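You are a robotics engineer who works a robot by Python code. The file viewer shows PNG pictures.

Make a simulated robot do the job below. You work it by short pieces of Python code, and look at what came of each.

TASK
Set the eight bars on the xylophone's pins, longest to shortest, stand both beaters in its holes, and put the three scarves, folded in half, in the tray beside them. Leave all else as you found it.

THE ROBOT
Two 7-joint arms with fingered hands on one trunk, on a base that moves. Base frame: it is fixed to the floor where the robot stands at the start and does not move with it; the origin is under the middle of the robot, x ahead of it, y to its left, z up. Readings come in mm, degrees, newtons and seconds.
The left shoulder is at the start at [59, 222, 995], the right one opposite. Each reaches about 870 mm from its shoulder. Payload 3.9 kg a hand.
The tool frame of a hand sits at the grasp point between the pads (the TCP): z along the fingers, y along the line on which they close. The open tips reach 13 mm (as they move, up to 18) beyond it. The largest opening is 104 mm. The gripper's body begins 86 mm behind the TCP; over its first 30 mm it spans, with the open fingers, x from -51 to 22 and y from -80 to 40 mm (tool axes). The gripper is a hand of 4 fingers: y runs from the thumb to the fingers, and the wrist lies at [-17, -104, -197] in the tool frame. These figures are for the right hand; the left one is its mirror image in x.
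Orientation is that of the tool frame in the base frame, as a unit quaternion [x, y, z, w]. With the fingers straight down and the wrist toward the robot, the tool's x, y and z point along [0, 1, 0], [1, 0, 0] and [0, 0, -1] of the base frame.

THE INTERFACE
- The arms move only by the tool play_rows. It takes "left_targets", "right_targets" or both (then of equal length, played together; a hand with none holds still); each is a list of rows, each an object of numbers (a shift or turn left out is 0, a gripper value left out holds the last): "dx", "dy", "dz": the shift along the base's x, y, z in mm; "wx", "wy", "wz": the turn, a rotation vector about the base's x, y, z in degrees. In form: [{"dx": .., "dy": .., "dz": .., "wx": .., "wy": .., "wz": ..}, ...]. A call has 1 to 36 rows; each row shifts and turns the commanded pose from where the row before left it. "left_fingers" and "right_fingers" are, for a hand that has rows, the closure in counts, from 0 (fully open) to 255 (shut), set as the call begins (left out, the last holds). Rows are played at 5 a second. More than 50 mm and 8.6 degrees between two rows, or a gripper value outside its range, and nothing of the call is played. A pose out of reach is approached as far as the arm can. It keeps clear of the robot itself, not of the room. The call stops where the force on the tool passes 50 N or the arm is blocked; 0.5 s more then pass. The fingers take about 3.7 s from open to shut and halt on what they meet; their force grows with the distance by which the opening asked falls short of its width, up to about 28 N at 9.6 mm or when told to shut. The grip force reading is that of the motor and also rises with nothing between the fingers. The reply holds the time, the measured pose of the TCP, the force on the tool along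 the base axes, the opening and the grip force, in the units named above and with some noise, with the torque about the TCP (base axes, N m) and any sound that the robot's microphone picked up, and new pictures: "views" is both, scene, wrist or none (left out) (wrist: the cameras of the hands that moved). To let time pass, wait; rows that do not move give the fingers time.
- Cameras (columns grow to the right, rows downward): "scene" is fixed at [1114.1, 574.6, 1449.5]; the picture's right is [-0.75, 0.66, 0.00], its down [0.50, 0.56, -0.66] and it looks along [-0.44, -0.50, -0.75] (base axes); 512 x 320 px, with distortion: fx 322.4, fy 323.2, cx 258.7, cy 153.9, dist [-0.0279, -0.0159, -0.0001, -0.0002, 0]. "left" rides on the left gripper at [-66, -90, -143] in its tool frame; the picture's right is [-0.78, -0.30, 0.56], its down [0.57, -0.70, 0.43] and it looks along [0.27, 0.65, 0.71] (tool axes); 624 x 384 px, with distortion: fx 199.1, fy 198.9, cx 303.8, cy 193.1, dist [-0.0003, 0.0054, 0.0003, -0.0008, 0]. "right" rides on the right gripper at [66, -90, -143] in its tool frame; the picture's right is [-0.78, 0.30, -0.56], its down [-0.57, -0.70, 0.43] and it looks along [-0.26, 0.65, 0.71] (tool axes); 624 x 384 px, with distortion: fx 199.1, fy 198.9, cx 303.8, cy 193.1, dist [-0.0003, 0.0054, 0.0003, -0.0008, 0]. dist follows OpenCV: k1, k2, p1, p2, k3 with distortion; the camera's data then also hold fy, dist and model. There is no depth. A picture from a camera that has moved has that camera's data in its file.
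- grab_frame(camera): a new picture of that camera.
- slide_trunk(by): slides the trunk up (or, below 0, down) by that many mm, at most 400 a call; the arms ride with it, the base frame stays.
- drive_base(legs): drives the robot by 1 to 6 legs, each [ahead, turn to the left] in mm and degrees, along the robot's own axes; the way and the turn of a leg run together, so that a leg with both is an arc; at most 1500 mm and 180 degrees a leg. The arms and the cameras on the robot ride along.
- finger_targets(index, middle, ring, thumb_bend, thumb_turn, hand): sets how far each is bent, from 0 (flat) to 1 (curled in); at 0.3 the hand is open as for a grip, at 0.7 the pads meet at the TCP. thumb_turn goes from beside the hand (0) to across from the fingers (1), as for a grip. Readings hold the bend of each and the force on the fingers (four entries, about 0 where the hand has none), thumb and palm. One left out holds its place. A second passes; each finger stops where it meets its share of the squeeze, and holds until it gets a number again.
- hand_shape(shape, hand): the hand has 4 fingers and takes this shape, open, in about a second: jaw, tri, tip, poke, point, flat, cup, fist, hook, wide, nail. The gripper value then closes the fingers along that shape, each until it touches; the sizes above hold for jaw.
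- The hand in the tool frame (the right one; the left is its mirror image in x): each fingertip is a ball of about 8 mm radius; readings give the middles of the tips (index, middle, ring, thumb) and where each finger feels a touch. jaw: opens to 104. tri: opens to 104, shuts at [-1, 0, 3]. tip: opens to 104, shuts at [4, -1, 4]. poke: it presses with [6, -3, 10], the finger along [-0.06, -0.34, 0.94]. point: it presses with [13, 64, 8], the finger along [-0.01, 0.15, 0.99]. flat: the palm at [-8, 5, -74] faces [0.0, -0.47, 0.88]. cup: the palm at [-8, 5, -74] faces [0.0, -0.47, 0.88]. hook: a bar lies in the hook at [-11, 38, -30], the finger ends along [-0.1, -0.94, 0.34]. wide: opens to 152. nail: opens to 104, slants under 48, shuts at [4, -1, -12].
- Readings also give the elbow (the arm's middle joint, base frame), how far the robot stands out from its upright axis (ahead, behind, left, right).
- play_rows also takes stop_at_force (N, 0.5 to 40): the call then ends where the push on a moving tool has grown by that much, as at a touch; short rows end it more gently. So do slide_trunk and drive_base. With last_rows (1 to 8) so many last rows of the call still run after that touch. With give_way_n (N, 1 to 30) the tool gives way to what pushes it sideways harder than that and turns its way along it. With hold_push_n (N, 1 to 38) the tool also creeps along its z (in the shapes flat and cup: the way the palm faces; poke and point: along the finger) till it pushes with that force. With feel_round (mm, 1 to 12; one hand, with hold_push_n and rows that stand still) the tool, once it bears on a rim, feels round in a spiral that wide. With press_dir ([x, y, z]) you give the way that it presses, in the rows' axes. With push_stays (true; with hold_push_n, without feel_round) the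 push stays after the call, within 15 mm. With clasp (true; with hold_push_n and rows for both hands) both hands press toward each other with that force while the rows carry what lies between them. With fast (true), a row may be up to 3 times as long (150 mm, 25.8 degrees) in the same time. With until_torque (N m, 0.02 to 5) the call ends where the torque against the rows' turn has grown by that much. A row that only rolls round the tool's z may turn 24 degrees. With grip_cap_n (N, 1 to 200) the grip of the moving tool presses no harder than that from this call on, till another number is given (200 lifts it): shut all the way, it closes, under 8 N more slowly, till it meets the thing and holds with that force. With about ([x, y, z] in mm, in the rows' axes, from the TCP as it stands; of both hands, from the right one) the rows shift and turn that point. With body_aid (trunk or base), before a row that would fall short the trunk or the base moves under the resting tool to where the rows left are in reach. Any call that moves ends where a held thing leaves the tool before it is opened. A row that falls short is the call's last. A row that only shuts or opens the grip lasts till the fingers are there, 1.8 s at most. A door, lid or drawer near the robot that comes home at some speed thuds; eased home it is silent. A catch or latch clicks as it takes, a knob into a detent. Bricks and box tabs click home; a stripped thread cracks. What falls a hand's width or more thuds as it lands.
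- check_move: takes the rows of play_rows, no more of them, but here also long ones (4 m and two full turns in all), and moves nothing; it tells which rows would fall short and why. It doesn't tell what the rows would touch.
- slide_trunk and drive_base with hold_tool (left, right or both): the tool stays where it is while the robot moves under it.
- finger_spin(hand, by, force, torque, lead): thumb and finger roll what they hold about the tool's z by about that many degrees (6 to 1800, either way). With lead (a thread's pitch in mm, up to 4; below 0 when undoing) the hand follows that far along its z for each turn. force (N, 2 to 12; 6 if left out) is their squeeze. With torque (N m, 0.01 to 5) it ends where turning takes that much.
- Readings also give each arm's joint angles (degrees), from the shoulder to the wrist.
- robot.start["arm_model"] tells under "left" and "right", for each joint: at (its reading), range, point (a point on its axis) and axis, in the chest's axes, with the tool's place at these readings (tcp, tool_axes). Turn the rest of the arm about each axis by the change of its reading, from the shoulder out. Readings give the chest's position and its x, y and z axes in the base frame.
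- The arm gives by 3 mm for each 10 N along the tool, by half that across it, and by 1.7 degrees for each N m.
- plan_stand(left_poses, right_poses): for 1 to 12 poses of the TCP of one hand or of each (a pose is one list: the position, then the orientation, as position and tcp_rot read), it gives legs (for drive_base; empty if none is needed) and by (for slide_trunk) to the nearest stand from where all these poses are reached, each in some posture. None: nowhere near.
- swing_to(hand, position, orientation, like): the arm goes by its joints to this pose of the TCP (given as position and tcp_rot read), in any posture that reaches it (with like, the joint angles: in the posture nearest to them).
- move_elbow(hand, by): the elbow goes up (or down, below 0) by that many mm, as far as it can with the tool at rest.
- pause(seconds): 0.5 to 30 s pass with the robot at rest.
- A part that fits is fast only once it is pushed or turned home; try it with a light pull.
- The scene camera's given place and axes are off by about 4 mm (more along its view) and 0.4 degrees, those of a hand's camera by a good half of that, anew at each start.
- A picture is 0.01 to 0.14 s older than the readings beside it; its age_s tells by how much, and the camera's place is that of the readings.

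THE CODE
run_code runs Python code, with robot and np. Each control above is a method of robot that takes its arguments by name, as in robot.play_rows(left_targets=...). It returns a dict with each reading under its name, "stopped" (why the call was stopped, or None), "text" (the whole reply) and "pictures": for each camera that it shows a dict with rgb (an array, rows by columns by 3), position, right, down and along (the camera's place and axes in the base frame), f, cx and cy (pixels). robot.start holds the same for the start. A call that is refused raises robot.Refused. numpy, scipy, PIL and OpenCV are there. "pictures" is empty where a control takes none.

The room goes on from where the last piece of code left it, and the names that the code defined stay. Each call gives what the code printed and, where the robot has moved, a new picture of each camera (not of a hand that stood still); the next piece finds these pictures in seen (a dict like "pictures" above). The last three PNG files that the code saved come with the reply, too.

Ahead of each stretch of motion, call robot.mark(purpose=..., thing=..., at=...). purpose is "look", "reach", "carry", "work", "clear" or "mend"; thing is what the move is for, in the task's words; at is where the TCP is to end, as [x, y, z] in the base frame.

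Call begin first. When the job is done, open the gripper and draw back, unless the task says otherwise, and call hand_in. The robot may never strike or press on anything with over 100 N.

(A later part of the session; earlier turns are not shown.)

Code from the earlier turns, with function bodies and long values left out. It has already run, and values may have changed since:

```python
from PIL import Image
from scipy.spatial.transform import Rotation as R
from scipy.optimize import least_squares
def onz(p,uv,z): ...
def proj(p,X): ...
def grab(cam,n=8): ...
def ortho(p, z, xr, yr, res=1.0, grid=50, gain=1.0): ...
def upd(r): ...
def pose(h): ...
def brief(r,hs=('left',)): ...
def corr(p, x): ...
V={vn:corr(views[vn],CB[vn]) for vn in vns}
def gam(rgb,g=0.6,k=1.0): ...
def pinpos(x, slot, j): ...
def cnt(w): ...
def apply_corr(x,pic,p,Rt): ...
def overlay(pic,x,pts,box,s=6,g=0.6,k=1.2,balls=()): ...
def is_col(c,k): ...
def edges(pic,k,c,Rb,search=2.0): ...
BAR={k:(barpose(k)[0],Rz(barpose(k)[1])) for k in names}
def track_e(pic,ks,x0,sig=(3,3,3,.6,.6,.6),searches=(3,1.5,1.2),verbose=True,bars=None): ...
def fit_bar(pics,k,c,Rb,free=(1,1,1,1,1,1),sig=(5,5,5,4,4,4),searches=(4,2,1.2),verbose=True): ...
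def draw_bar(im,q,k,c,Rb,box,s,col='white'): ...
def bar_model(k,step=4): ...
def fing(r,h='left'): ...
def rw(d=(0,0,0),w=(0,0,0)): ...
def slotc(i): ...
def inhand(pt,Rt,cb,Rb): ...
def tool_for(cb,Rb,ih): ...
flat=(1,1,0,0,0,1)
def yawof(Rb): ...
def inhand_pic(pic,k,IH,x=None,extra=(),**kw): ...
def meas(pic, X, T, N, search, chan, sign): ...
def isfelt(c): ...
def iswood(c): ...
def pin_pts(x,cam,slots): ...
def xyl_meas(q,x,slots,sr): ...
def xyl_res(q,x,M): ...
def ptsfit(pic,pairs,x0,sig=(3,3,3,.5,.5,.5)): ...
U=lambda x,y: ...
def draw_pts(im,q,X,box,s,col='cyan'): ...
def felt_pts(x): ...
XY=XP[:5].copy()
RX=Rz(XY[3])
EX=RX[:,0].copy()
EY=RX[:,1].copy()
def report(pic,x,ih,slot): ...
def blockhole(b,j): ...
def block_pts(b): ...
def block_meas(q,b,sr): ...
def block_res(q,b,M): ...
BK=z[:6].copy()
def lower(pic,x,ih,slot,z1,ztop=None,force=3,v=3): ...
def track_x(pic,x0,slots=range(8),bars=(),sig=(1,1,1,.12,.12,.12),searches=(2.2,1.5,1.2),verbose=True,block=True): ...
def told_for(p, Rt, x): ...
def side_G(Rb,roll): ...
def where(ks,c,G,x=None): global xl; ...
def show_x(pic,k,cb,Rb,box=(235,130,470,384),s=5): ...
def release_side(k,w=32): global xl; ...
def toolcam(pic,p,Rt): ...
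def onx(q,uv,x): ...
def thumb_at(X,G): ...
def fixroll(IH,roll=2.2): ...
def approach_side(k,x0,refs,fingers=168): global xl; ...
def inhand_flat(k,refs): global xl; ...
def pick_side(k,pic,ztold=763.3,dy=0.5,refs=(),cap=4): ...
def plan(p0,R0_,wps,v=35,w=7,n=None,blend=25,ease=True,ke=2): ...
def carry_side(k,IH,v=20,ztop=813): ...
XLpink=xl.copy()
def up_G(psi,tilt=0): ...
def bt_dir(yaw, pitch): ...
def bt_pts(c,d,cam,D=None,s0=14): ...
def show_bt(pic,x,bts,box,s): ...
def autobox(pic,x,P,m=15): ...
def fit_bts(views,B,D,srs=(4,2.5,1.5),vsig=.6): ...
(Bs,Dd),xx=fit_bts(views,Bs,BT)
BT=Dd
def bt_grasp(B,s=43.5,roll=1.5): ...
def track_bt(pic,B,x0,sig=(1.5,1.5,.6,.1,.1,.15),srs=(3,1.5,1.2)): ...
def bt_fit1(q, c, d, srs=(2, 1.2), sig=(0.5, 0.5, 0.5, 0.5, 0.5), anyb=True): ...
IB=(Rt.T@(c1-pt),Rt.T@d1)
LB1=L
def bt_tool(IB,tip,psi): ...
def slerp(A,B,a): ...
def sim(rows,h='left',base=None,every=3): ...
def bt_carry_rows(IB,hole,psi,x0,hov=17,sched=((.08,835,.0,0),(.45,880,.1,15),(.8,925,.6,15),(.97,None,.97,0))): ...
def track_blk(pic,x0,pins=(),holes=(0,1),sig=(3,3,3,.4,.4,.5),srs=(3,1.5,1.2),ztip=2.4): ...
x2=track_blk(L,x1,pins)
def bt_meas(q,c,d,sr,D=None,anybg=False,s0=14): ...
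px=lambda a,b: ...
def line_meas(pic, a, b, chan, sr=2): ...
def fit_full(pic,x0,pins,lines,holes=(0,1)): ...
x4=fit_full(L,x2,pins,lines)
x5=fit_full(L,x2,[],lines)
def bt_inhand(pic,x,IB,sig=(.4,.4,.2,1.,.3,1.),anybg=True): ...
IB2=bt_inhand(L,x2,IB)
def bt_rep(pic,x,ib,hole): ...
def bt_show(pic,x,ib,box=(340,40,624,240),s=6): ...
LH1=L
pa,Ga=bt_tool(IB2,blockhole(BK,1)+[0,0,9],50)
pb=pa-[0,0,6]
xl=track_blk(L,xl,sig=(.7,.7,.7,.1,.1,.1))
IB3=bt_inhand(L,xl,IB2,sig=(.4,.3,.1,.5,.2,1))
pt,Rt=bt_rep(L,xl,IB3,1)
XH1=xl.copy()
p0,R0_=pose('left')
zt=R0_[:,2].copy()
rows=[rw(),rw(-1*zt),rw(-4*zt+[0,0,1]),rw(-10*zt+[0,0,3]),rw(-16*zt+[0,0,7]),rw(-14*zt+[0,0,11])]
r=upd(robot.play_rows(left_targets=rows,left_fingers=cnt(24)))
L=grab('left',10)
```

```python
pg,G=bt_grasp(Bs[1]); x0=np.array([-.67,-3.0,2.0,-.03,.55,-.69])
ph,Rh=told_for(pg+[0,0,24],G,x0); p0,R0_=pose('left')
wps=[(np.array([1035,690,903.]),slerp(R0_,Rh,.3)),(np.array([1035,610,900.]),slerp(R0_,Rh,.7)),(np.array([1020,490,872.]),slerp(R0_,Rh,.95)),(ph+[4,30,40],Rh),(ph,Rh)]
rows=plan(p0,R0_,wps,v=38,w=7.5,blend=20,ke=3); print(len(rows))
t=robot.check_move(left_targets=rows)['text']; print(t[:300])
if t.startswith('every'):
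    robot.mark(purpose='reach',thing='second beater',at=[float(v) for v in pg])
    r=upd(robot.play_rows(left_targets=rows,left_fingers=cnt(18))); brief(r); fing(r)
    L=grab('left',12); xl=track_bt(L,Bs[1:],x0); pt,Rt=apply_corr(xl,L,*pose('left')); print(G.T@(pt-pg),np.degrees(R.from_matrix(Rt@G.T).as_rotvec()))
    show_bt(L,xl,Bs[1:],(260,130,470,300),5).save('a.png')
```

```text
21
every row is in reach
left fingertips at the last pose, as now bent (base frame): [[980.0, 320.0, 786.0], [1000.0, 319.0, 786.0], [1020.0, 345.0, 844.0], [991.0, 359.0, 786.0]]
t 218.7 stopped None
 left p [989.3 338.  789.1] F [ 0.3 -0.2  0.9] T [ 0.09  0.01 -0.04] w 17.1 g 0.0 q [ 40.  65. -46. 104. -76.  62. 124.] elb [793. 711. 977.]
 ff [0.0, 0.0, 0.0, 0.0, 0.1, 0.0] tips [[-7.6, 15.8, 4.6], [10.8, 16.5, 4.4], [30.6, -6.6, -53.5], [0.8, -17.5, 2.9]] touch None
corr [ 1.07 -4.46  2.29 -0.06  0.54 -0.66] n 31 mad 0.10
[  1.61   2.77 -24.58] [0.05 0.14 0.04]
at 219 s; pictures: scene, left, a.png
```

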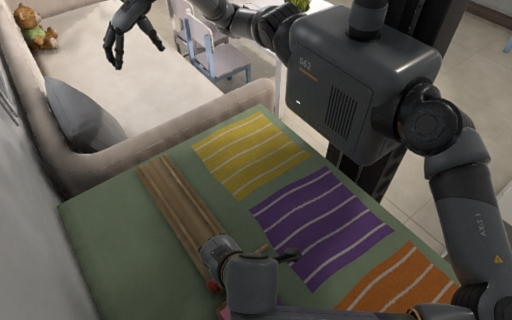

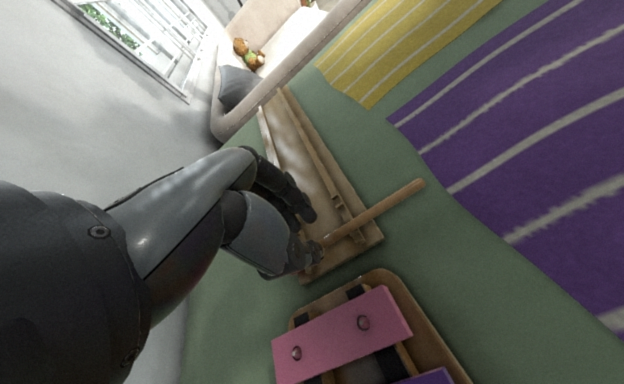

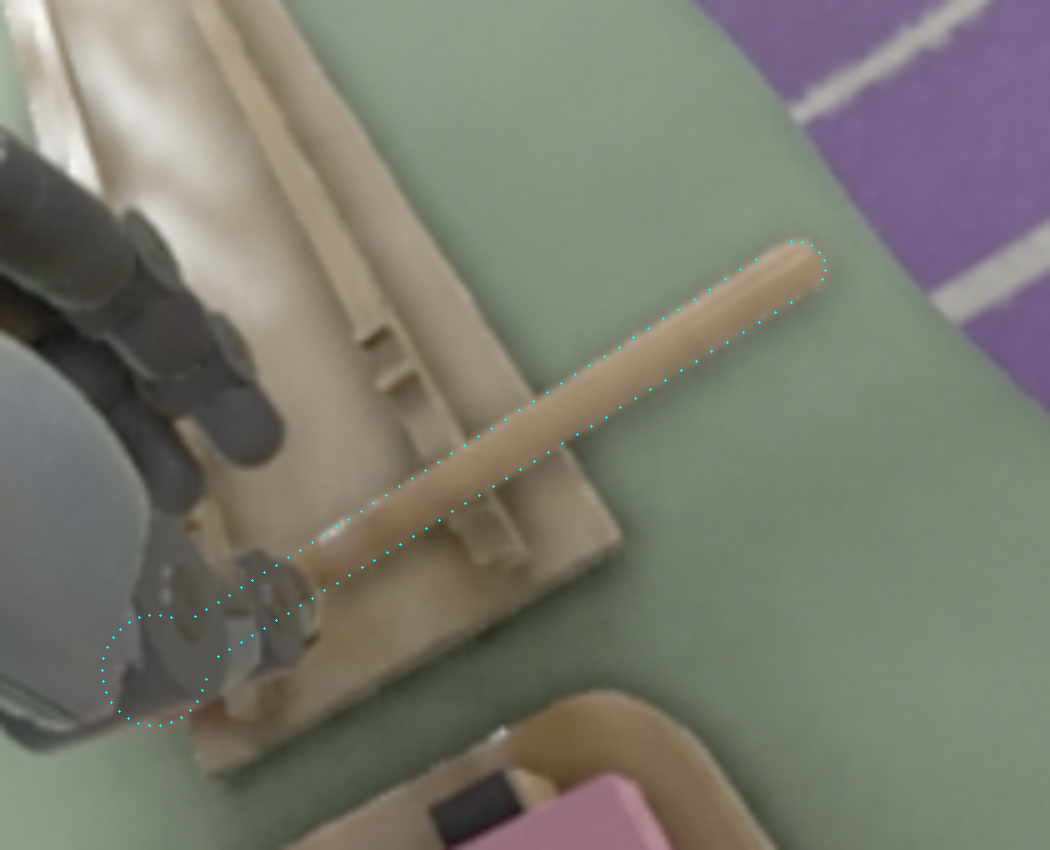

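```python
xp=XLpink+np.r_[.55,.22,.34,0,0,0]
bp=fit_bar([corr(V['Lpink'],xp)],'pink',*BAR['pink'],free=flat,sig=(2,2,3,2,2,2))
def track_bt2(pic,B,bars,x0,sig=(2,2,2,.4,.4,.4),srs=(3,1.5,1.2),extra=()):
    x=np.array(x0,float); x00=x.copy()
    for sr in srs:
        q=corr(pic,x); E=[]
        for c,d in B:
            P=bt_pts(c,d,q['position'])[0]; ok,m,n,K=bt_meas(q,c,d,sr); E.append((P[ok],m[ok],n[ok]))
        for k,b in bars.items():
            P,m,n=edges(q,k,*b,sr); E.append((b[0]+P@b[1].T,m,n))
        X,M,Nn=[np.concatenate([e[i] for e in E]) for i in range(3)]
        f=lambda x: np.r_[((proj(corr(pic,x),X)-M)*Nn).sum(1)/.4,np.concatenate([np.zeros(0)]+[(proj(corr(pic,x),a)-uv)/.4 for a,uv in extra]),(x-x00)/np.array(sig)]
        s=least_squares(f,x,loss='soft_l1'); x=s.x
    print('corr',x,'n',[len(e[0]) for e in E],'mad %.2f'%(np.median(np.abs(s.fun[:-6]))*.4),np.sqrt(np.diag(np.linalg.inv(s.jac.T@s.jac)))); return x
x6=track_bt2(L,Bs[1:],{'pink':bp},xl)
for x in (xl,x6):
    pt,Rt=apply_corr(x,L,*pose('left')); print(G.T@(pt-pg),np.degrees(R.from_matrix(Rt@G.T).as_rotvec()))
box=(260,150,470,384); im=show_bt(L,x6,Bs[1:],box,5); draw_bar(im,corr(L,x6),'pink',*bp,box,5); im.save('a.png')
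a=ortho(corr(LB1,np.array([-0.67,-2.95,1.99,-0.04,0.55,-0.7])),752,(840,1060),(180,420),0.3,20,1.5); b=ortho(corr(L,x6),752,(840,1060),(180,420),0.3,20,1.5)
W=Image.new('RGB',(1610,740)); W.paste(a,(0,0)); W.paste(b,(810,0)); W.save('b.png')
```

```text
pink shift [ 0.62  0.11  0.    0.   -0.    0.  ] n [83] mad 0.19 sd [0.06 0.05 0.   0.   0.   0.11]
corr [ 3.32 -4.48  3.24  0.09  1.12 -0.77] n [31, 85] mad 0.19 [0.35 0.6  0.39 0.22 0.13 0.07]
[  1.61   2.77 -24.58] [0.05 0.14 0.04]
[  2.23   2.49 -24.69] [ 0.21  0.72 -0.06]
at 219 s; pictures: a.png, b.png
```

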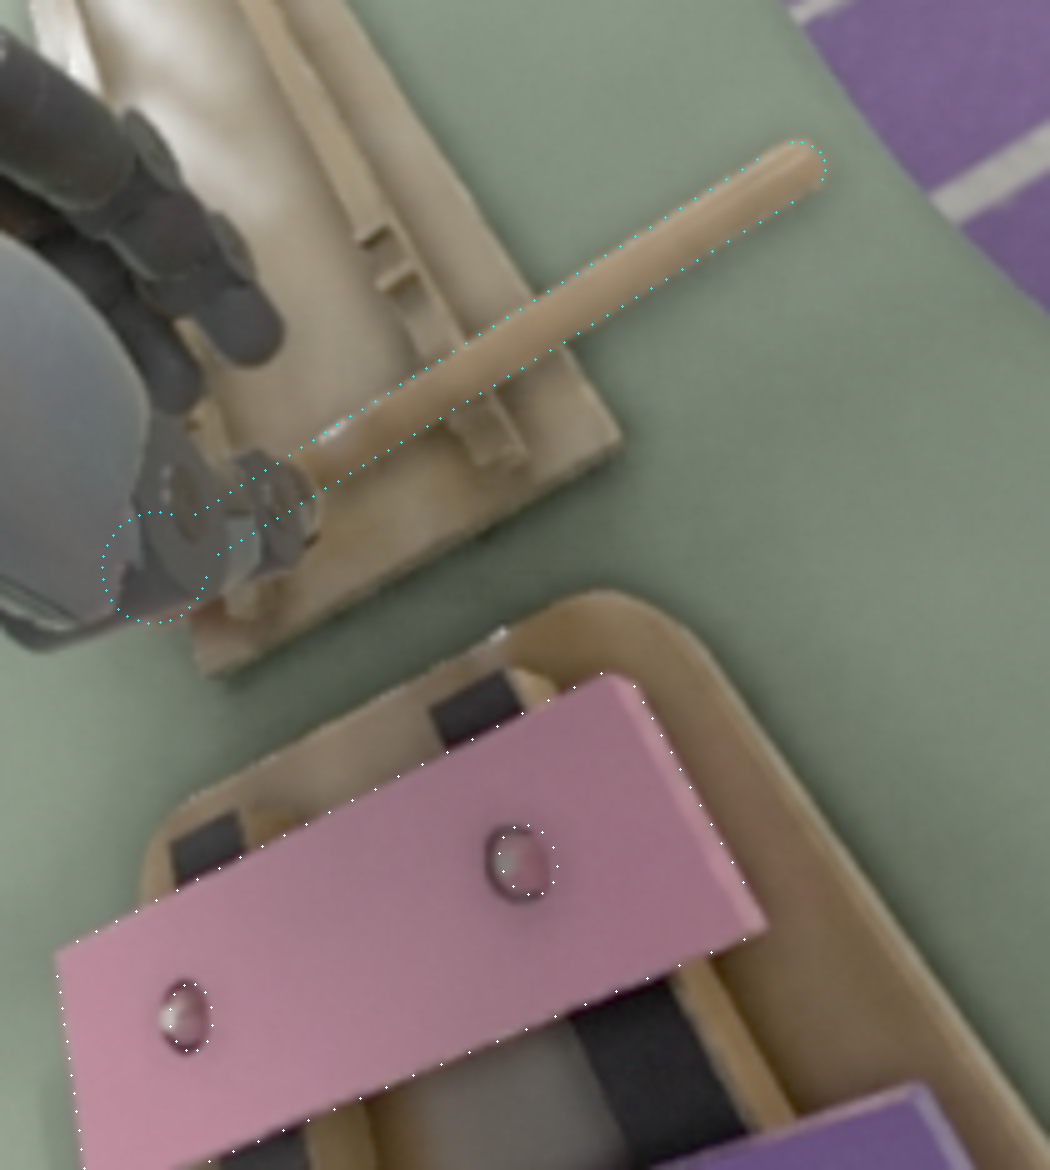

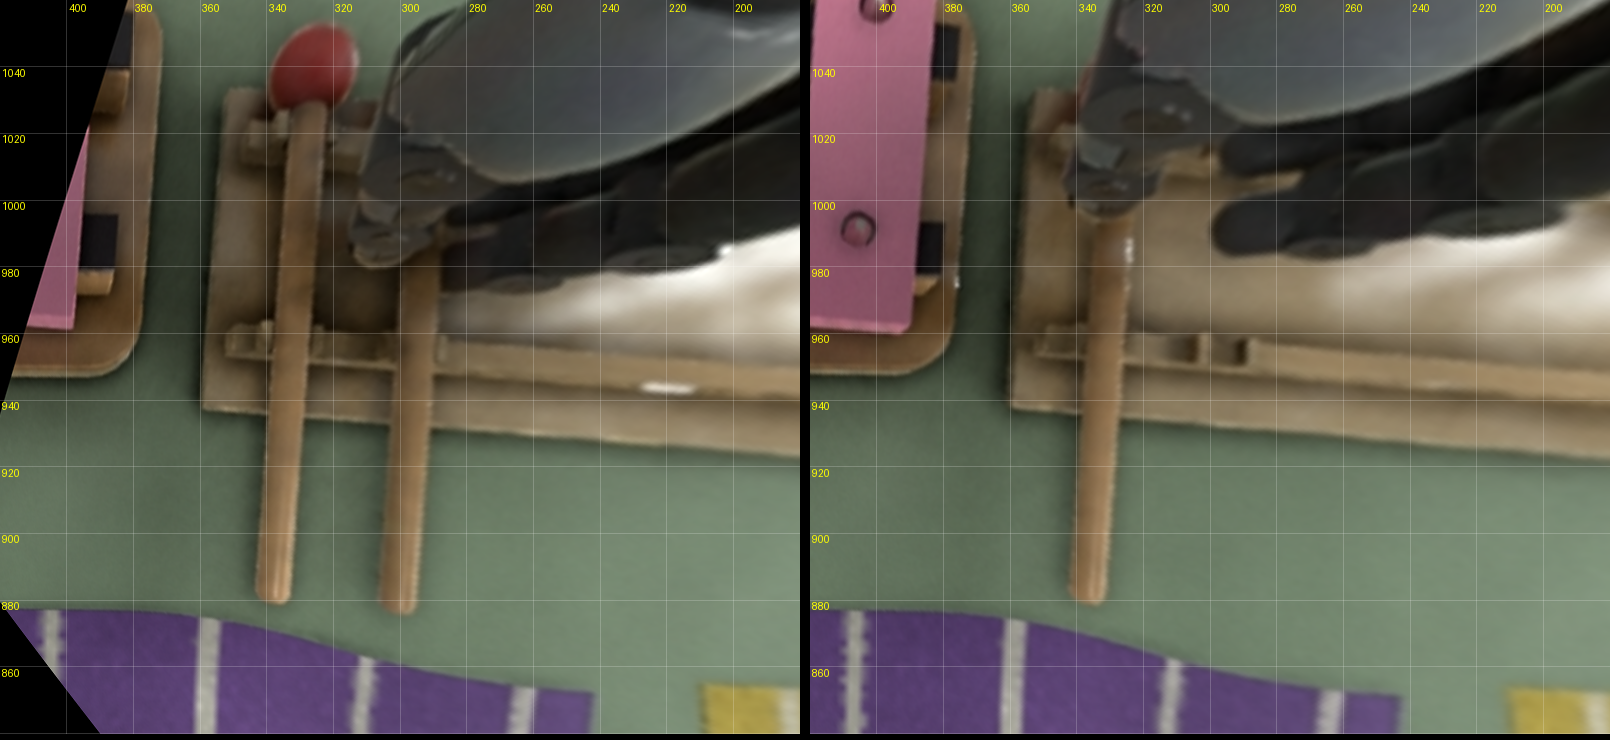

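```python
xl=(x6+xl)/2 if False else x6
pt,Rt=apply_corr(xl,L,*pose('left'))
tgt=pg+G@[0,0.5,0.2]
rows=plan(pt,Rt,[(tgt+[0,0,14],G),(tgt,G)],v=7,blend=3)
r=upd(robot.play_rows(left_targets=rows,stop_at_force=4)); brief(r); fing(r)
L=grab('left',10); xl=track_bt2(L,Bs[1:],{'pink':bp},xl,sig=(.7,.7,.7,.1,.1,.1)); pt,Rt=apply_corr(xl,L,*pose('left')); e=G.T@(pt-pg); print(e)
if not r['stopped'] and abs(e[2])<1.5 and abs(e[1])<2:
    r=upd(robot.play_rows(left_targets=[rw(),rw(),rw()],left_fingers=255,grip_cap_n=5)); brief(r); fing(r)
    L=grab('left',12); pt,Rt=apply_corr(xl,L,*pose('left'))
    c1,d1=bt_fit1(corr(L,xl),*Bs[1],sig=(.3,.5,.05,.5,.5)); IB=(Rt.T@(c1-pt),Rt.T@d1); print(IB, IB[0]+BT['L']*IB[1])
show_bt(L,xl,Bs[1:],(260,130,490,310),5).save('a.png')
```

```text
t 220.4 stopped None
 left p [988.1 339.6 764.6] F [ 0.  -0.2  0.7] T [ 0.08 -0.03  0.  ] w 17.1 g 0.1 q [ 38.  64. -47. 103. -78.  60. 122.] elb [788. 711. 968.]
 ff [0.0, 0.0, 0.1, 0.0, 0.0, 0.1] tips [[-7.6, 15.8, 4.6], [10.8, 16.5, 4.4], [30.6, -6.6, -53.5], [0.8, -17.5, 2.9]] touch None
corr [ 3.76 -4.2   3.6   0.12  1.34 -0.88] n [32, 74] mad 0.15 [0.2  0.21 0.2  0.09 0.08 0.06]
[ 0.61  0.14 -0.29]
t 222.1 stopped None
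 left p [987.4 340.4 765.2] F [0.3 0.  1.6] T [ 0.01  0.02 -0.02] w 3.4 g 5.0 q [ 37.  64. -47. 103. -78.  60. 122.] elb [788. 712. 968.]
 ff [2.9, 2.6, 0.1, 0.1, 5.4, 0.1] tips [[-9.1, 11.2, 4.4], [11.0, 10.1, 4.2], [30.8, -6.7, -60.8], [-0.2, -10.0, 2.6]] touch [[-7.6, 5.5, 4.9], [11.1, 4.0, 5.9], None, [0.9, -3.9, 4.7]]
 beater fit [ 0.1   0.47 -0.01 -1.61  0.24] n 31 mad 0.12
(array([43.71, -1.16,  4.34]), array([-1.  ,  0.03,  0.01])) [-104.46    3.17    5.22]
at 222 s; pictures: scene, left, a.png
```

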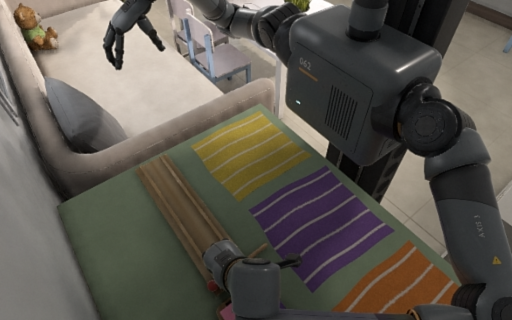

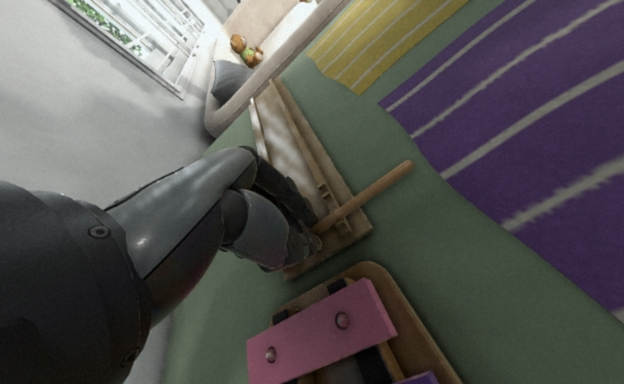

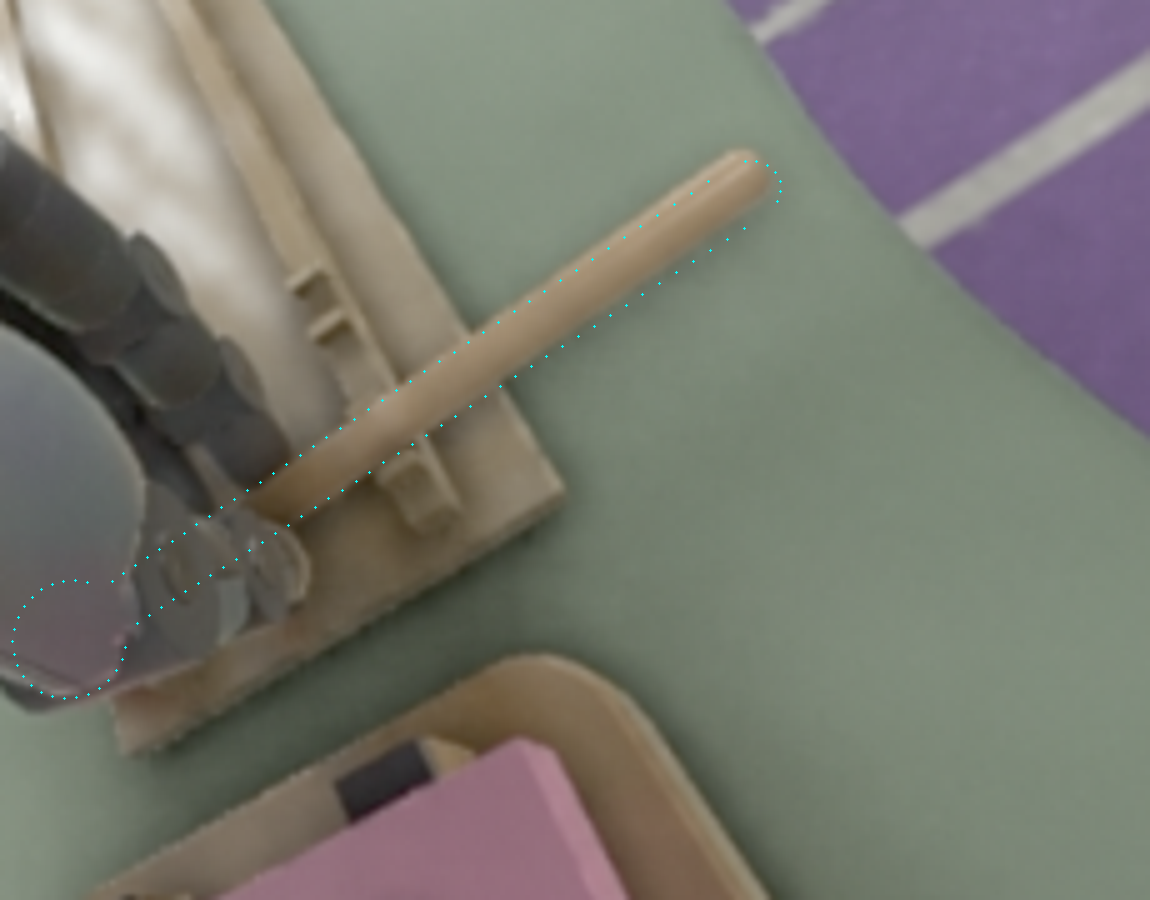

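```python
xl=track_bt2(L,[],{'pink':bp},xl,sig=(.3,.3,.3,.05,.05,.05)); pt,Rt=apply_corr(xl,L,*pose('left'))
c1,d1=bt_fit1(corr(L,xl),*Bs[1],sig=(.3,.5,.05,1.5,.03)); IB=(Rt.T@(c1-pt),Rt.T@d1); print(IB, IB[0]+BT['L']*IB[1])
ok=None
for psi in (50,45,40,55):
  for sched in (((.08,835,.0,0),(.45,880,.1,15),(.8,925,.6,15),(.97,None,.97,0)),((.08,835,.0,0),(.6,880,.05,15),(.9,930,.5,10),(1,None,.97,0))):
    rows,pH=bt_carry_rows(IB,0,psi,XH1,hov=14,sched=sched)
    t=robot.check_move(left_targets=rows)['text'].split('\n')[0]; print(psi,len(rows),t[:250])
    if ok is None and t.startswith('every'): ok=(rows,pH,psi)
rows,pH,PSI=ok
p,Rm=pose('left'); tz=[]
for w in rows:
    p=p+[w.get('dx',0),w.get('dy',0),w.get('dz',0)]; Rm=R.from_rotvec(np.radians([w.get('wx',0),w.get('wy',0),w.get('wz',0)])).as_matrix()@Rm
    t=p+Rm@[-105,0,3]; tz.append((int(t[0]),int(t[1]),int(t[2])))
print(PSI,tz)
```

```text
corr [ 3.98 -4.27  3.63  0.11  1.33 -0.84] n [75] mad 0.15 [0.12 0.12 0.16 0.05 0.05 0.05]
 beater fit [ 0.53  0.46 -0.01 -1.6   0.  ] n 30 mad 0.13
(array([43.83, -1.13,  4.58]), array([-1.  ,  0.03,  0.  ])) [-104.35    2.93    4.83]
50 29 every row is in reach
50 32 every row is in reach
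45 29 every row is in reach
45 32 every row is in reach
40 29 every row is in reach
40 32 every row is in reach
55 29 every row is in reach
55 33 every row is in reach
50 [(882, 346, 765), (882, 347, 775), (882, 352, 789), (882, 363, 806), (883, 379, 825), (885, 400, 834), (888, 423, 838), (891, 447, 843), (894, 470, 848), (897, 494, 852), (900, 517, 857), (902, 536, 858), (905, 551, 855), (909, 565, 851), (913, 581, 848), (919, 596, 846), (925, 613, 843), (932, 629, 841), (939, 647, 840), (947, 664, 839), (953, 677, 833), (959, 690, 828), (966, 704, 823), (972, 718, 820), (979, 733, 817), (985, 745, 815), (989, 755, 811), (991, 763, 806), (993, 767, 802)]
at 222 s; pictures: scene
```

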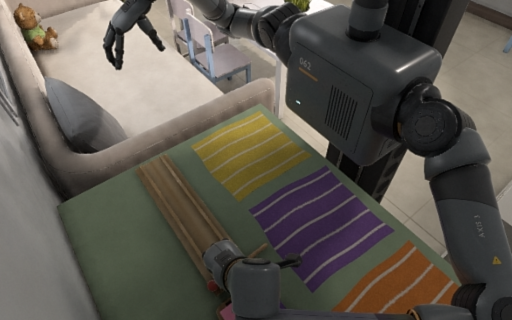

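```python
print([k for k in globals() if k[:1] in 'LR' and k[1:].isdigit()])
W=Image.new('RGB',(1872,1152))
names=[('L0',V['L0']),('L1',V['L1']),('R1',V['R1'])]+[(k,globals()[k]) for k in ('L12','L13','L14','L15') if k in globals()]
for i,(k,p) in enumerate(names[:9]):
    W.paste(Image.fromarray(gam(p['rgb'],.7,1.1).astype(np.uint8)),(624*(i%3),384*(i//3))); print(k,np.round(p['position']),np.round(p['along'],2))
W.save('a.png')
```

```text
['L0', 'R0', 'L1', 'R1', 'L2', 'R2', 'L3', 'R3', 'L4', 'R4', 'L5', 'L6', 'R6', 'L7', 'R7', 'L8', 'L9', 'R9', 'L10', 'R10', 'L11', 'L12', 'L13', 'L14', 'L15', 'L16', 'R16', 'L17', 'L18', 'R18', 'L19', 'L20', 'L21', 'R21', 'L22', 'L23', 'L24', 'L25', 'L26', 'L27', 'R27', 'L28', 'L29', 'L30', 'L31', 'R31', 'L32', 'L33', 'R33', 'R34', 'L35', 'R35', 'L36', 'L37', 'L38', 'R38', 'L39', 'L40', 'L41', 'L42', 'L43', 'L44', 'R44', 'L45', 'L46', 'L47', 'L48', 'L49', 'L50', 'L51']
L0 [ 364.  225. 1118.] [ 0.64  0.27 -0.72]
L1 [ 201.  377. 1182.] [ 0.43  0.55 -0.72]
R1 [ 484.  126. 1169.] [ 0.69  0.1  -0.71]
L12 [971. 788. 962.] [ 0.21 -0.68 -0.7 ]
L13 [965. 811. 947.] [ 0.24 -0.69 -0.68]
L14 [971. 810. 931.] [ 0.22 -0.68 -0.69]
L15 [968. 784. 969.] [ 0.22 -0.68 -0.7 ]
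at 222 s; pictures: a.png
```

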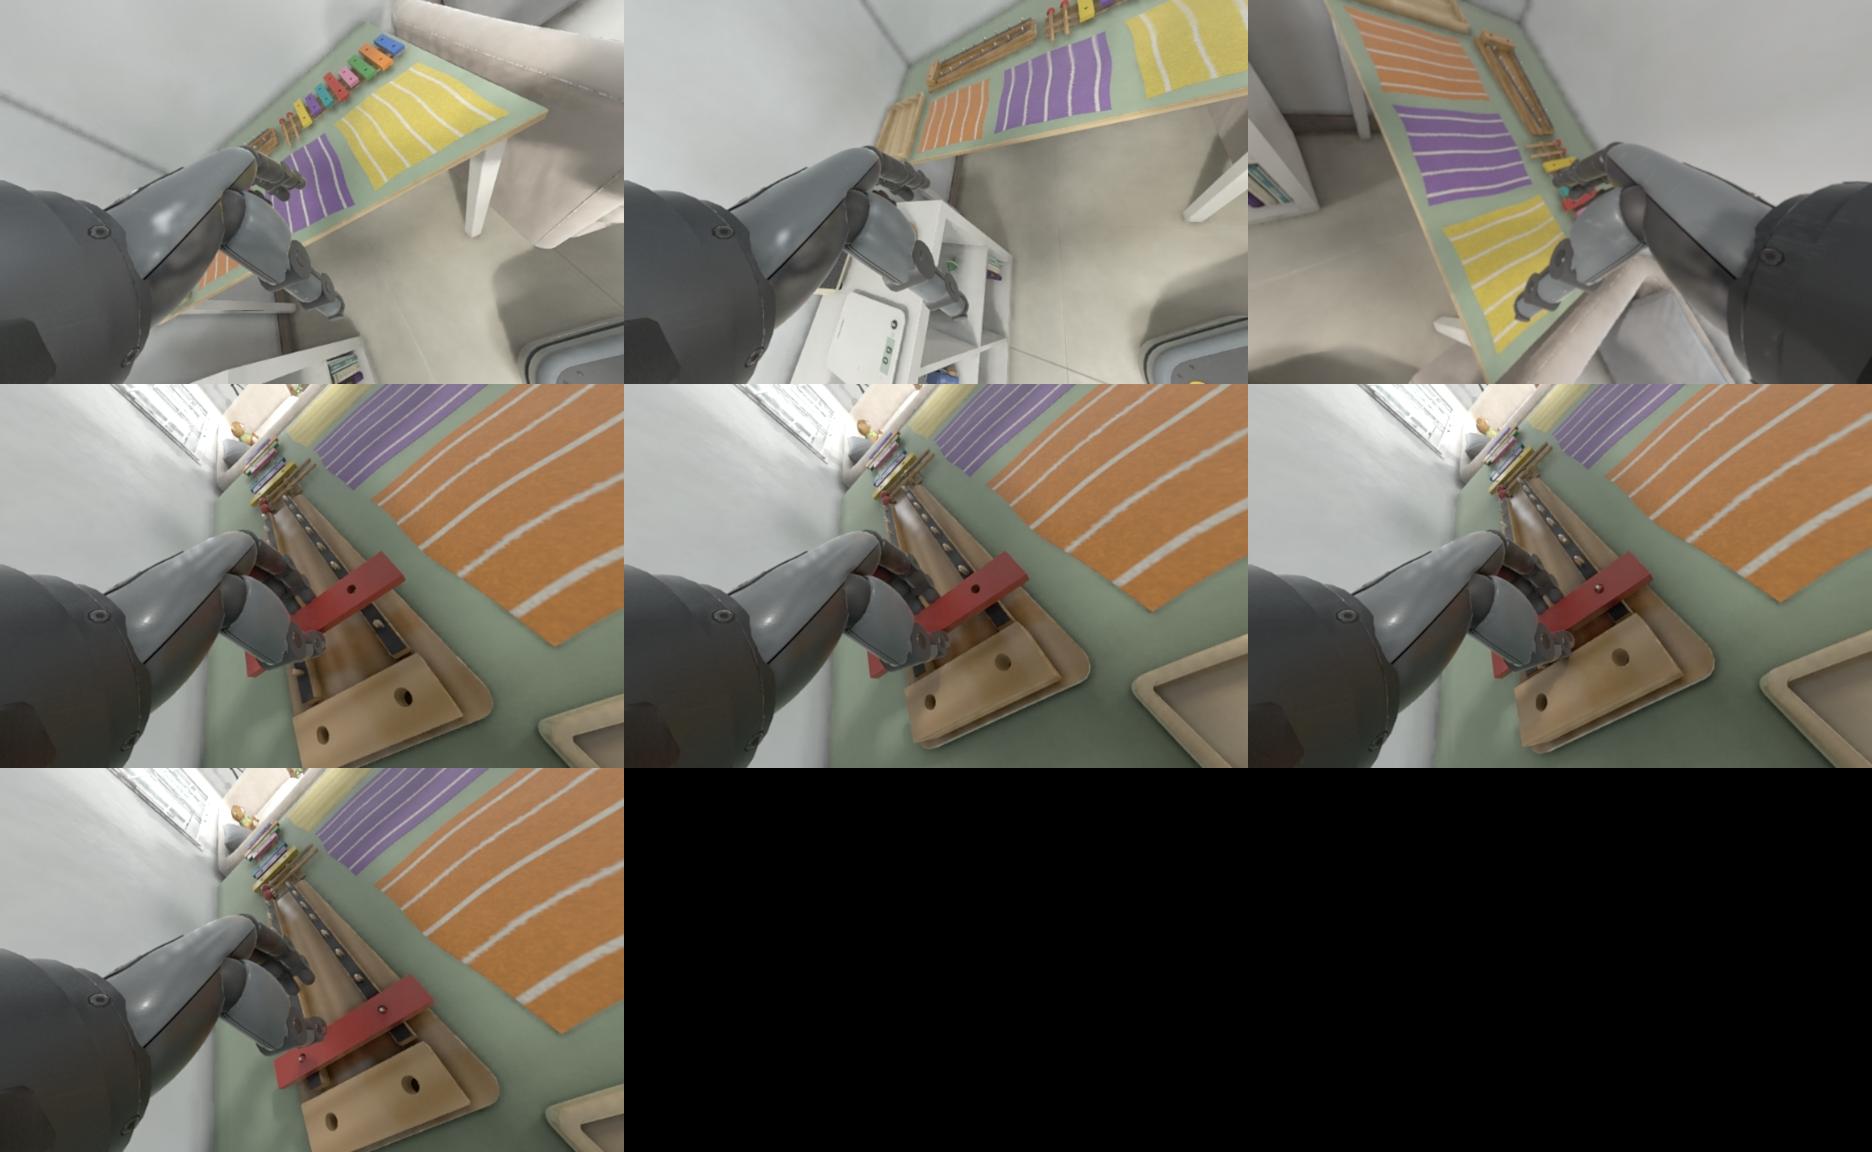

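```python
robot.mark(purpose='carry',thing='second beater',at=[float(pH[0]),float(pH[1]),861.])
r=upd(robot.play_rows(left_targets=rows)); brief(r); fing(r)
L=grab('left',14); Image.fromarray(gam(L['rgb'],.6,1.2).astype(np.uint8)).resize((1872,1152),Image.BICUBIC).save('a.png')
q=corr(L,XH1)
for i in (7,6,5):
    for j in (0,1): print(i,j,((proj(q,pinpos(XY,i,j)+[0,0,2.4])+.5)*3).round())
print([((proj(q,blockhole(BK,j))+.5)*3).round() for j in (0,1)])
```

```text
t 228.4 stopped None
 left p [994.3 766.2 907. ] F [ 0.3 -0.2  1. ] T [-0.07  0.15  0.05] w 3.8 g 4.8 q [ -42.   33.   39.  129. -141.   15.  103.] elb [447. 664. 881.]
 ff [2.9, 2.0, 0.1, 0.0, 5.1, 0.0] tips [[-8.3, 10.3, 4.5], [11.0, 10.1, 4.2], [29.7, -5.1, -63.0], [-0.2, -10.0, 2.6]] touch [[-7.8, 4.9, 5.9], [10.9, 3.9, 6.2], None, [0.5, -3.9, 5.1]]
7 0 [1182.  266.]
7 1 [1091.  315.]
6 0 [1064.   92.]
6 1 [1022.  211.]
5 0 [ 934. -102.]
5 1 [944.  94.]
[array([1288.,  456.]), array([1188.,  435.])]
at 228 s; pictures: scene, left, a.png
```

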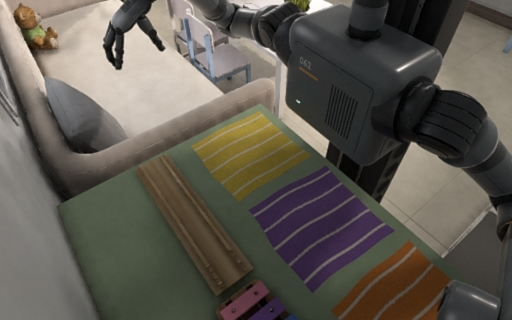

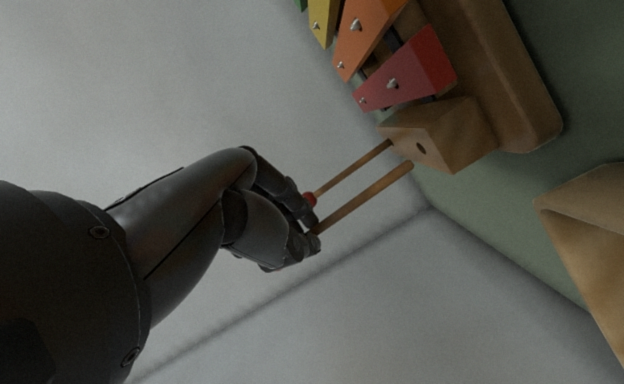

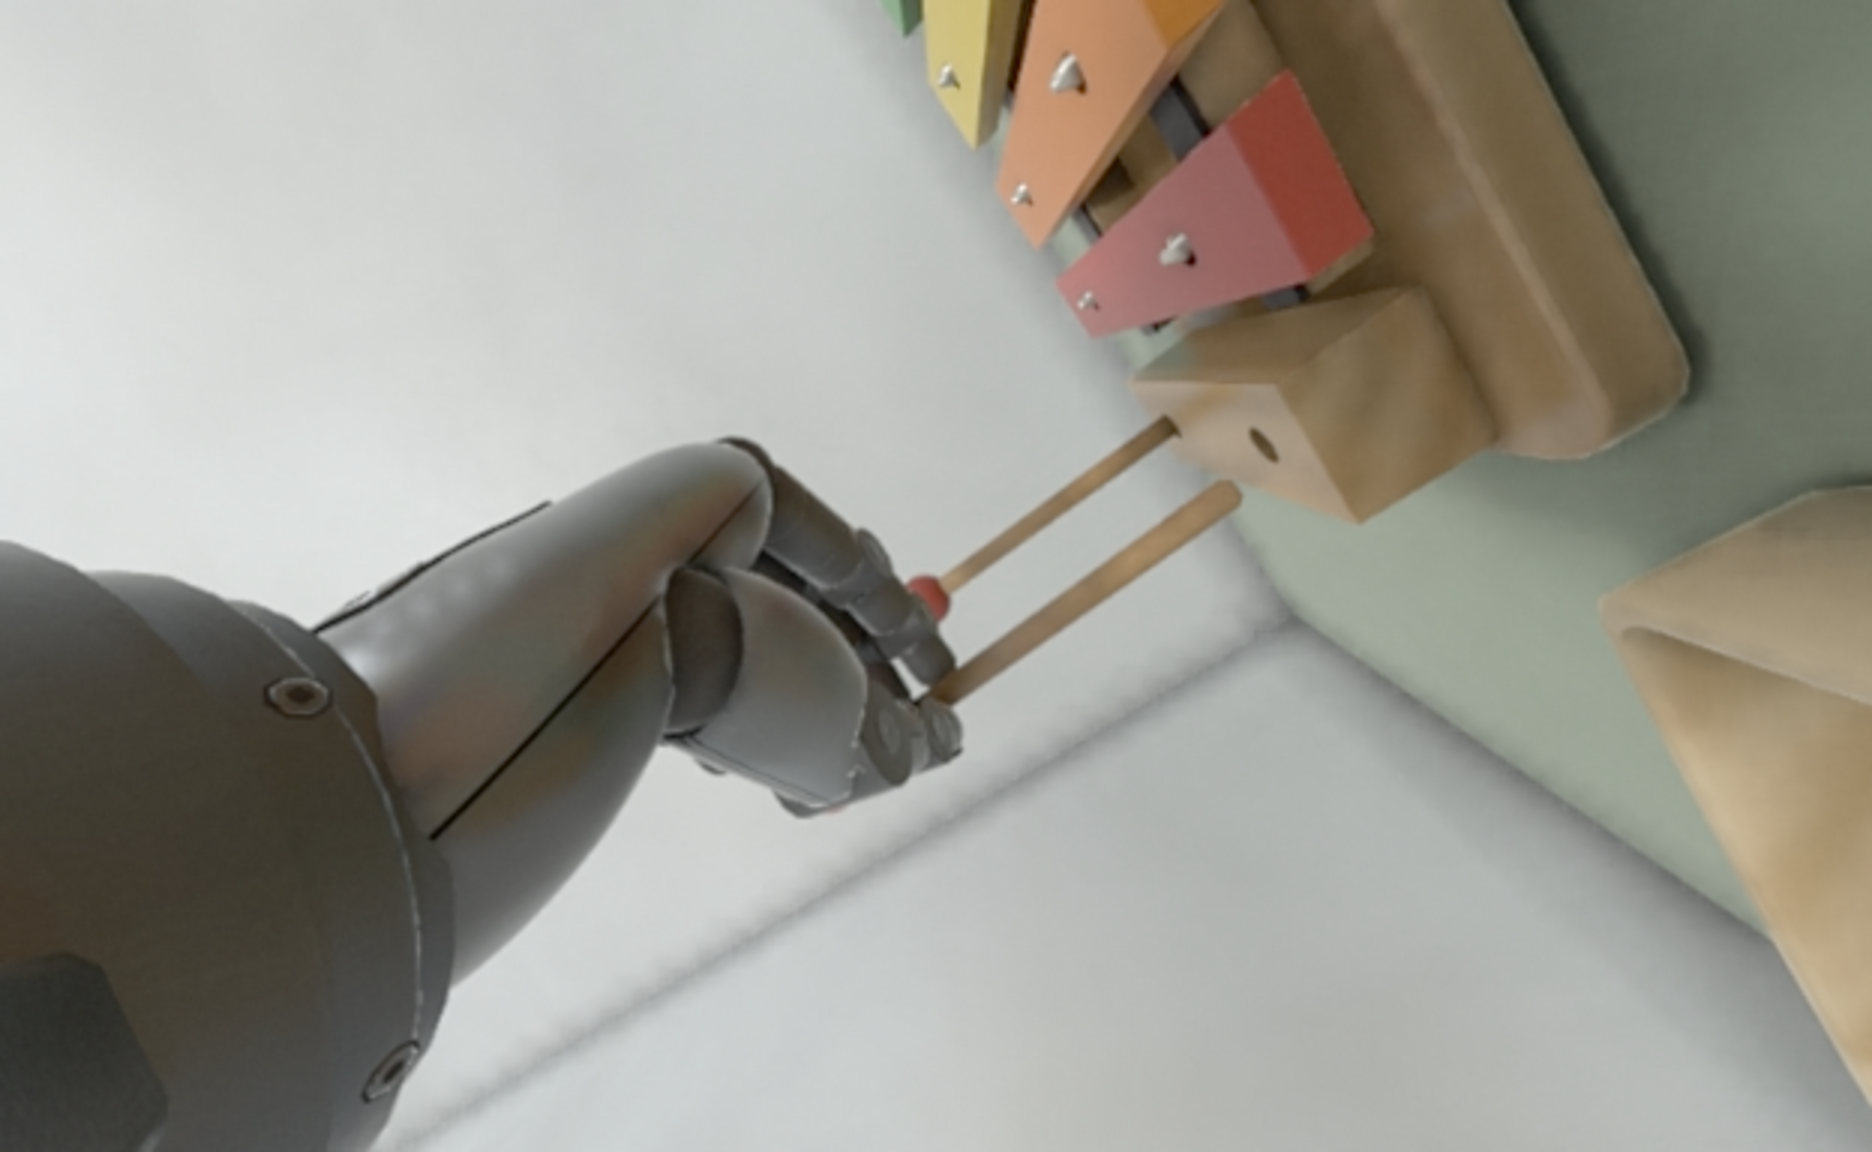

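```python
p3=lambda a,b: np.array([a/3-.5,b/3-.5])
pins=[(pinpos(XY,7,0),p3(1164,258)),(pinpos(XY,7,1),p3(1079,304)),(pinpos(XY,6,0),p3(1055,83)),(pinpos(XY,6,1),p3(1013,200)),(pinpos(XY,5,1),p3(939,83))]
x1=ptsfit(L,[(blockhole(BK,0),p3(1264,444))]+[(X+[0,0,2.3],uv) for X,uv in pins],np.zeros(6),sig=(4,4,4,1,1,1))
# block corners from the previous hover picture
cor=[onz(corr(LH1,(x4+x5+x2)/3),px(a,b),BK[0]) for a,b in ((1562,692),(432,724),(566,945))]
print([RX.T@(c_-slotc(7)) for c_ in cor])
box=(300,10,480,190); s=8
im=overlay(L,x1,[X+[0,0,2.3] for X,uv in pins]+cor,box,s); draw_pts(im,corr(L,x1),block_pts(BK)[0],box,s); im.save('a.png'); LH2=L
```

```text
pts [-5.52  0.4   2.99  0.27  0.33  1.13] [[-0.2, 0.1], [0.3, -0.4], [0.2, 0.3], [-0.2, 0.2], [0.1, 0.1], [-0.1, -0.3]]
[array([-59.86,  34.86,   1.14]), array([54.9 , 34.68,  1.14]), array([59.18, 74.18,  1.14])]
at 228 s; pictures: a.png
```

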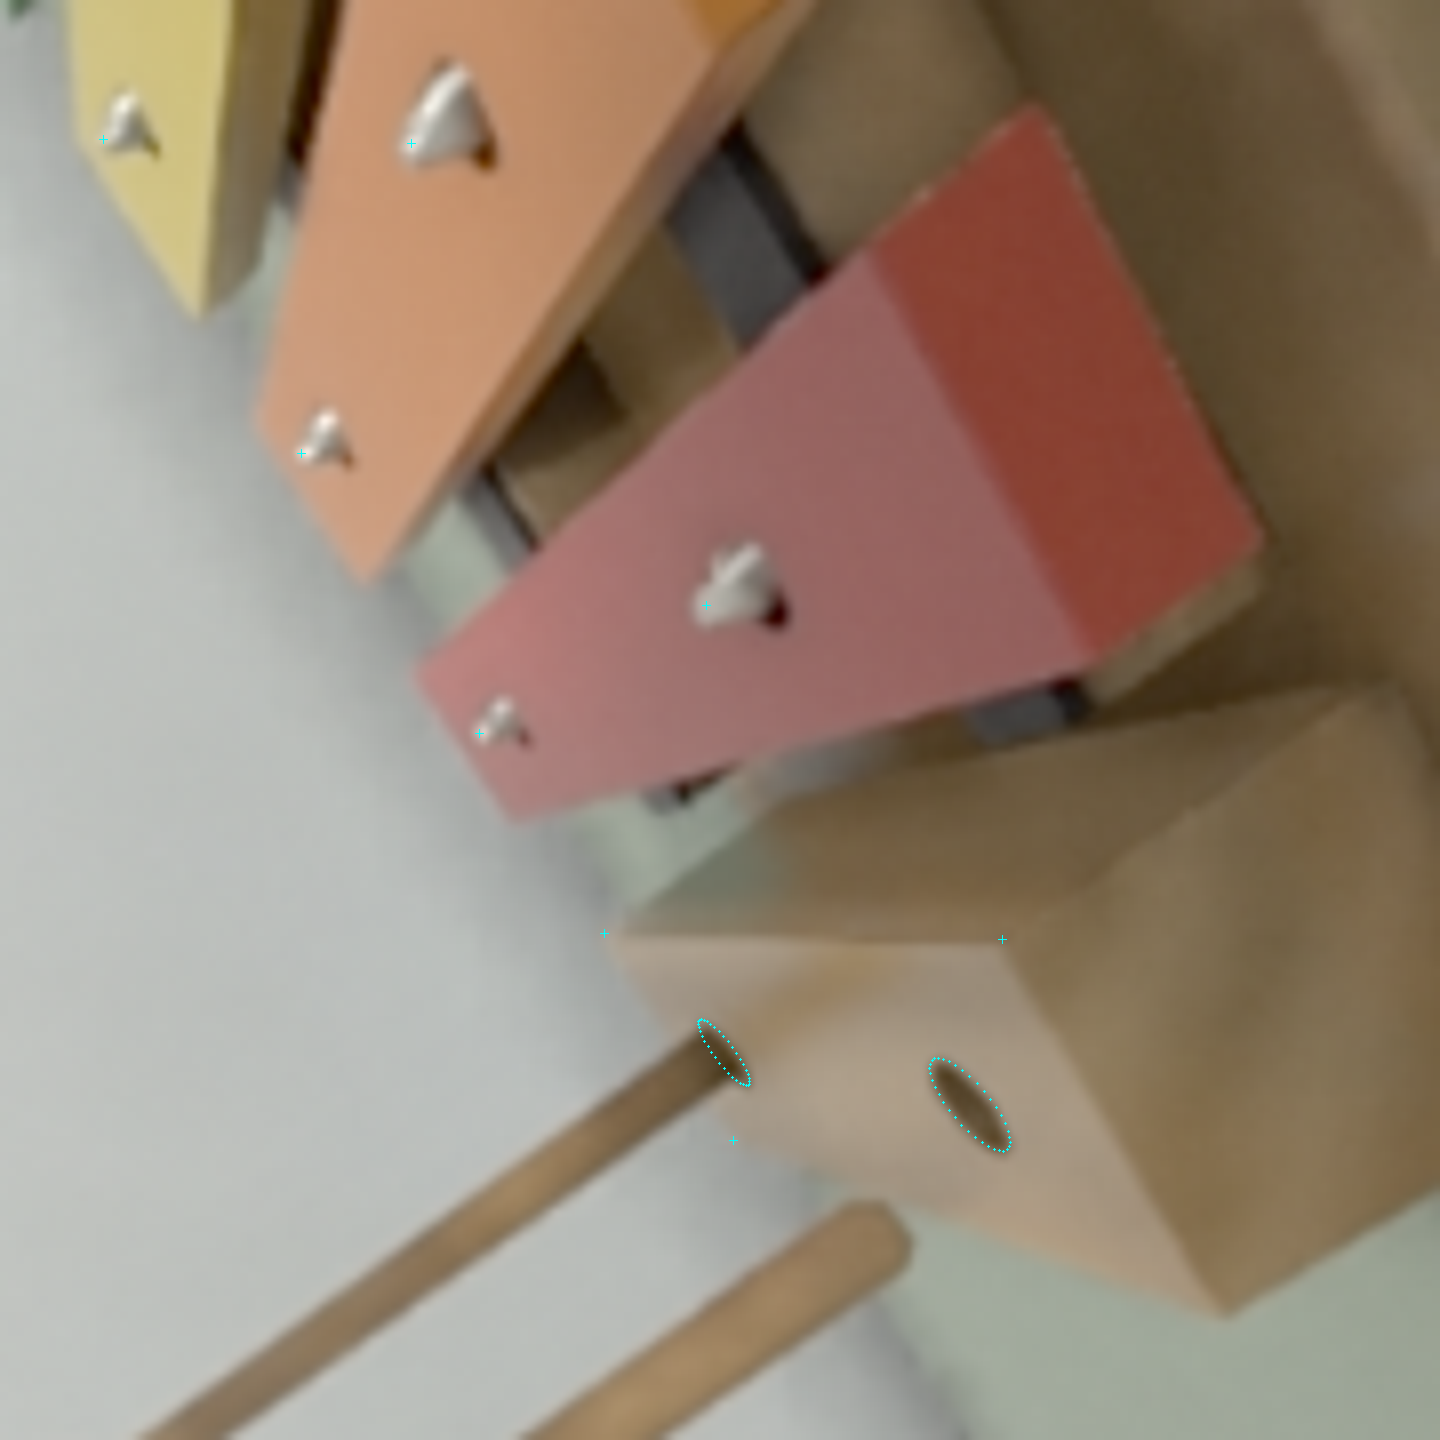

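```python
p8=lambda a,b: np.array([300+a/8-.5,10+b/8-.5])
pins=[(pinpos(XY,7,0),p8(703,612)),(pinpos(XY,7,1),p8(481,735)),(pinpos(XY,6,0),p8(409,153)),(pinpos(XY,6,1),p8(305,455)),(pinpos(XY,5,1),p8(110,142))]
bc=lambda a,b: slotc(7)+EX*a+EY*b+[0,0,BK[0]-slotc(7)[2]]
cp=[(bc(-59.7,34.85)-[0,0,2.3],p8(1001,945)),(bc(-59.7,74.8)-[0,0,2.3],p8(1225,1321))]
xa=track_blk(L,x1,pins+cp,holes=(0,),sig=(4,4,4,1,1,1),ztip=2.3)
xb=track_blk(L,x1,pins,holes=(0,),sig=(4,4,4,1,1,1),ztip=2.3)
xc=track_blk(L,x1,cp,holes=(0,),sig=(4,4,4,.5,.5,.5),ztip=2.3)
IB2=bt_inhand(L,xa,IB)
for x in (x1,xa,xb,xc): bt_rep(L,x,IB2,0)
bt_show(L,xa,IB2,(300,100,480,250),8)
```

```text
corr [-6.4  -0.    1.68  0.37 -0.09  1.11] n 36 mad 0.13 pins [ 0.2 -0.   0.3 -0.1  0.2  0.   0.1  0.1 -0.4  0.1 -0.3 -0.   0.1  0.4] sd [0.45 0.78 0.78 0.14 0.23 0.21]
corr [-6.32  0.14  1.43  0.37 -0.16  1.07] n 36 mad 0.13 pins [ 0.2 -0.   0.3 -0.1  0.1 -0.   0.1  0.1 -0.4  0.1] sd [0.51 0.83 0.82 0.14 0.25 0.22]
corr [-8.   -0.43  3.32  0.28  0.23  1.06] n 36 mad 0.13 pins [-0.   0.1 -0.1  0. ] sd [1.58 1.28 1.31 0.37 0.35 0.39]
 in hand [-0.15 -0.65  0.05  0.24 -0.06 -0.29] n 57 mad 0.07 tip [-104.49    2.72    4.77]
 tip-hole [-5.3   4.17 11.95] lean deg [ 0.19 -1.56]
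 tip-hole [-5.85  3.79 11.94] lean deg [ 0.61 -1.46]
 tip-hole [-5.69  3.8  11.88] lean deg [ 0.67 -1.46]
 tip-hole [-7.65  3.17 12.57] lean deg [ 0.28 -1.55]
at 228 s; pictures: a.png
```

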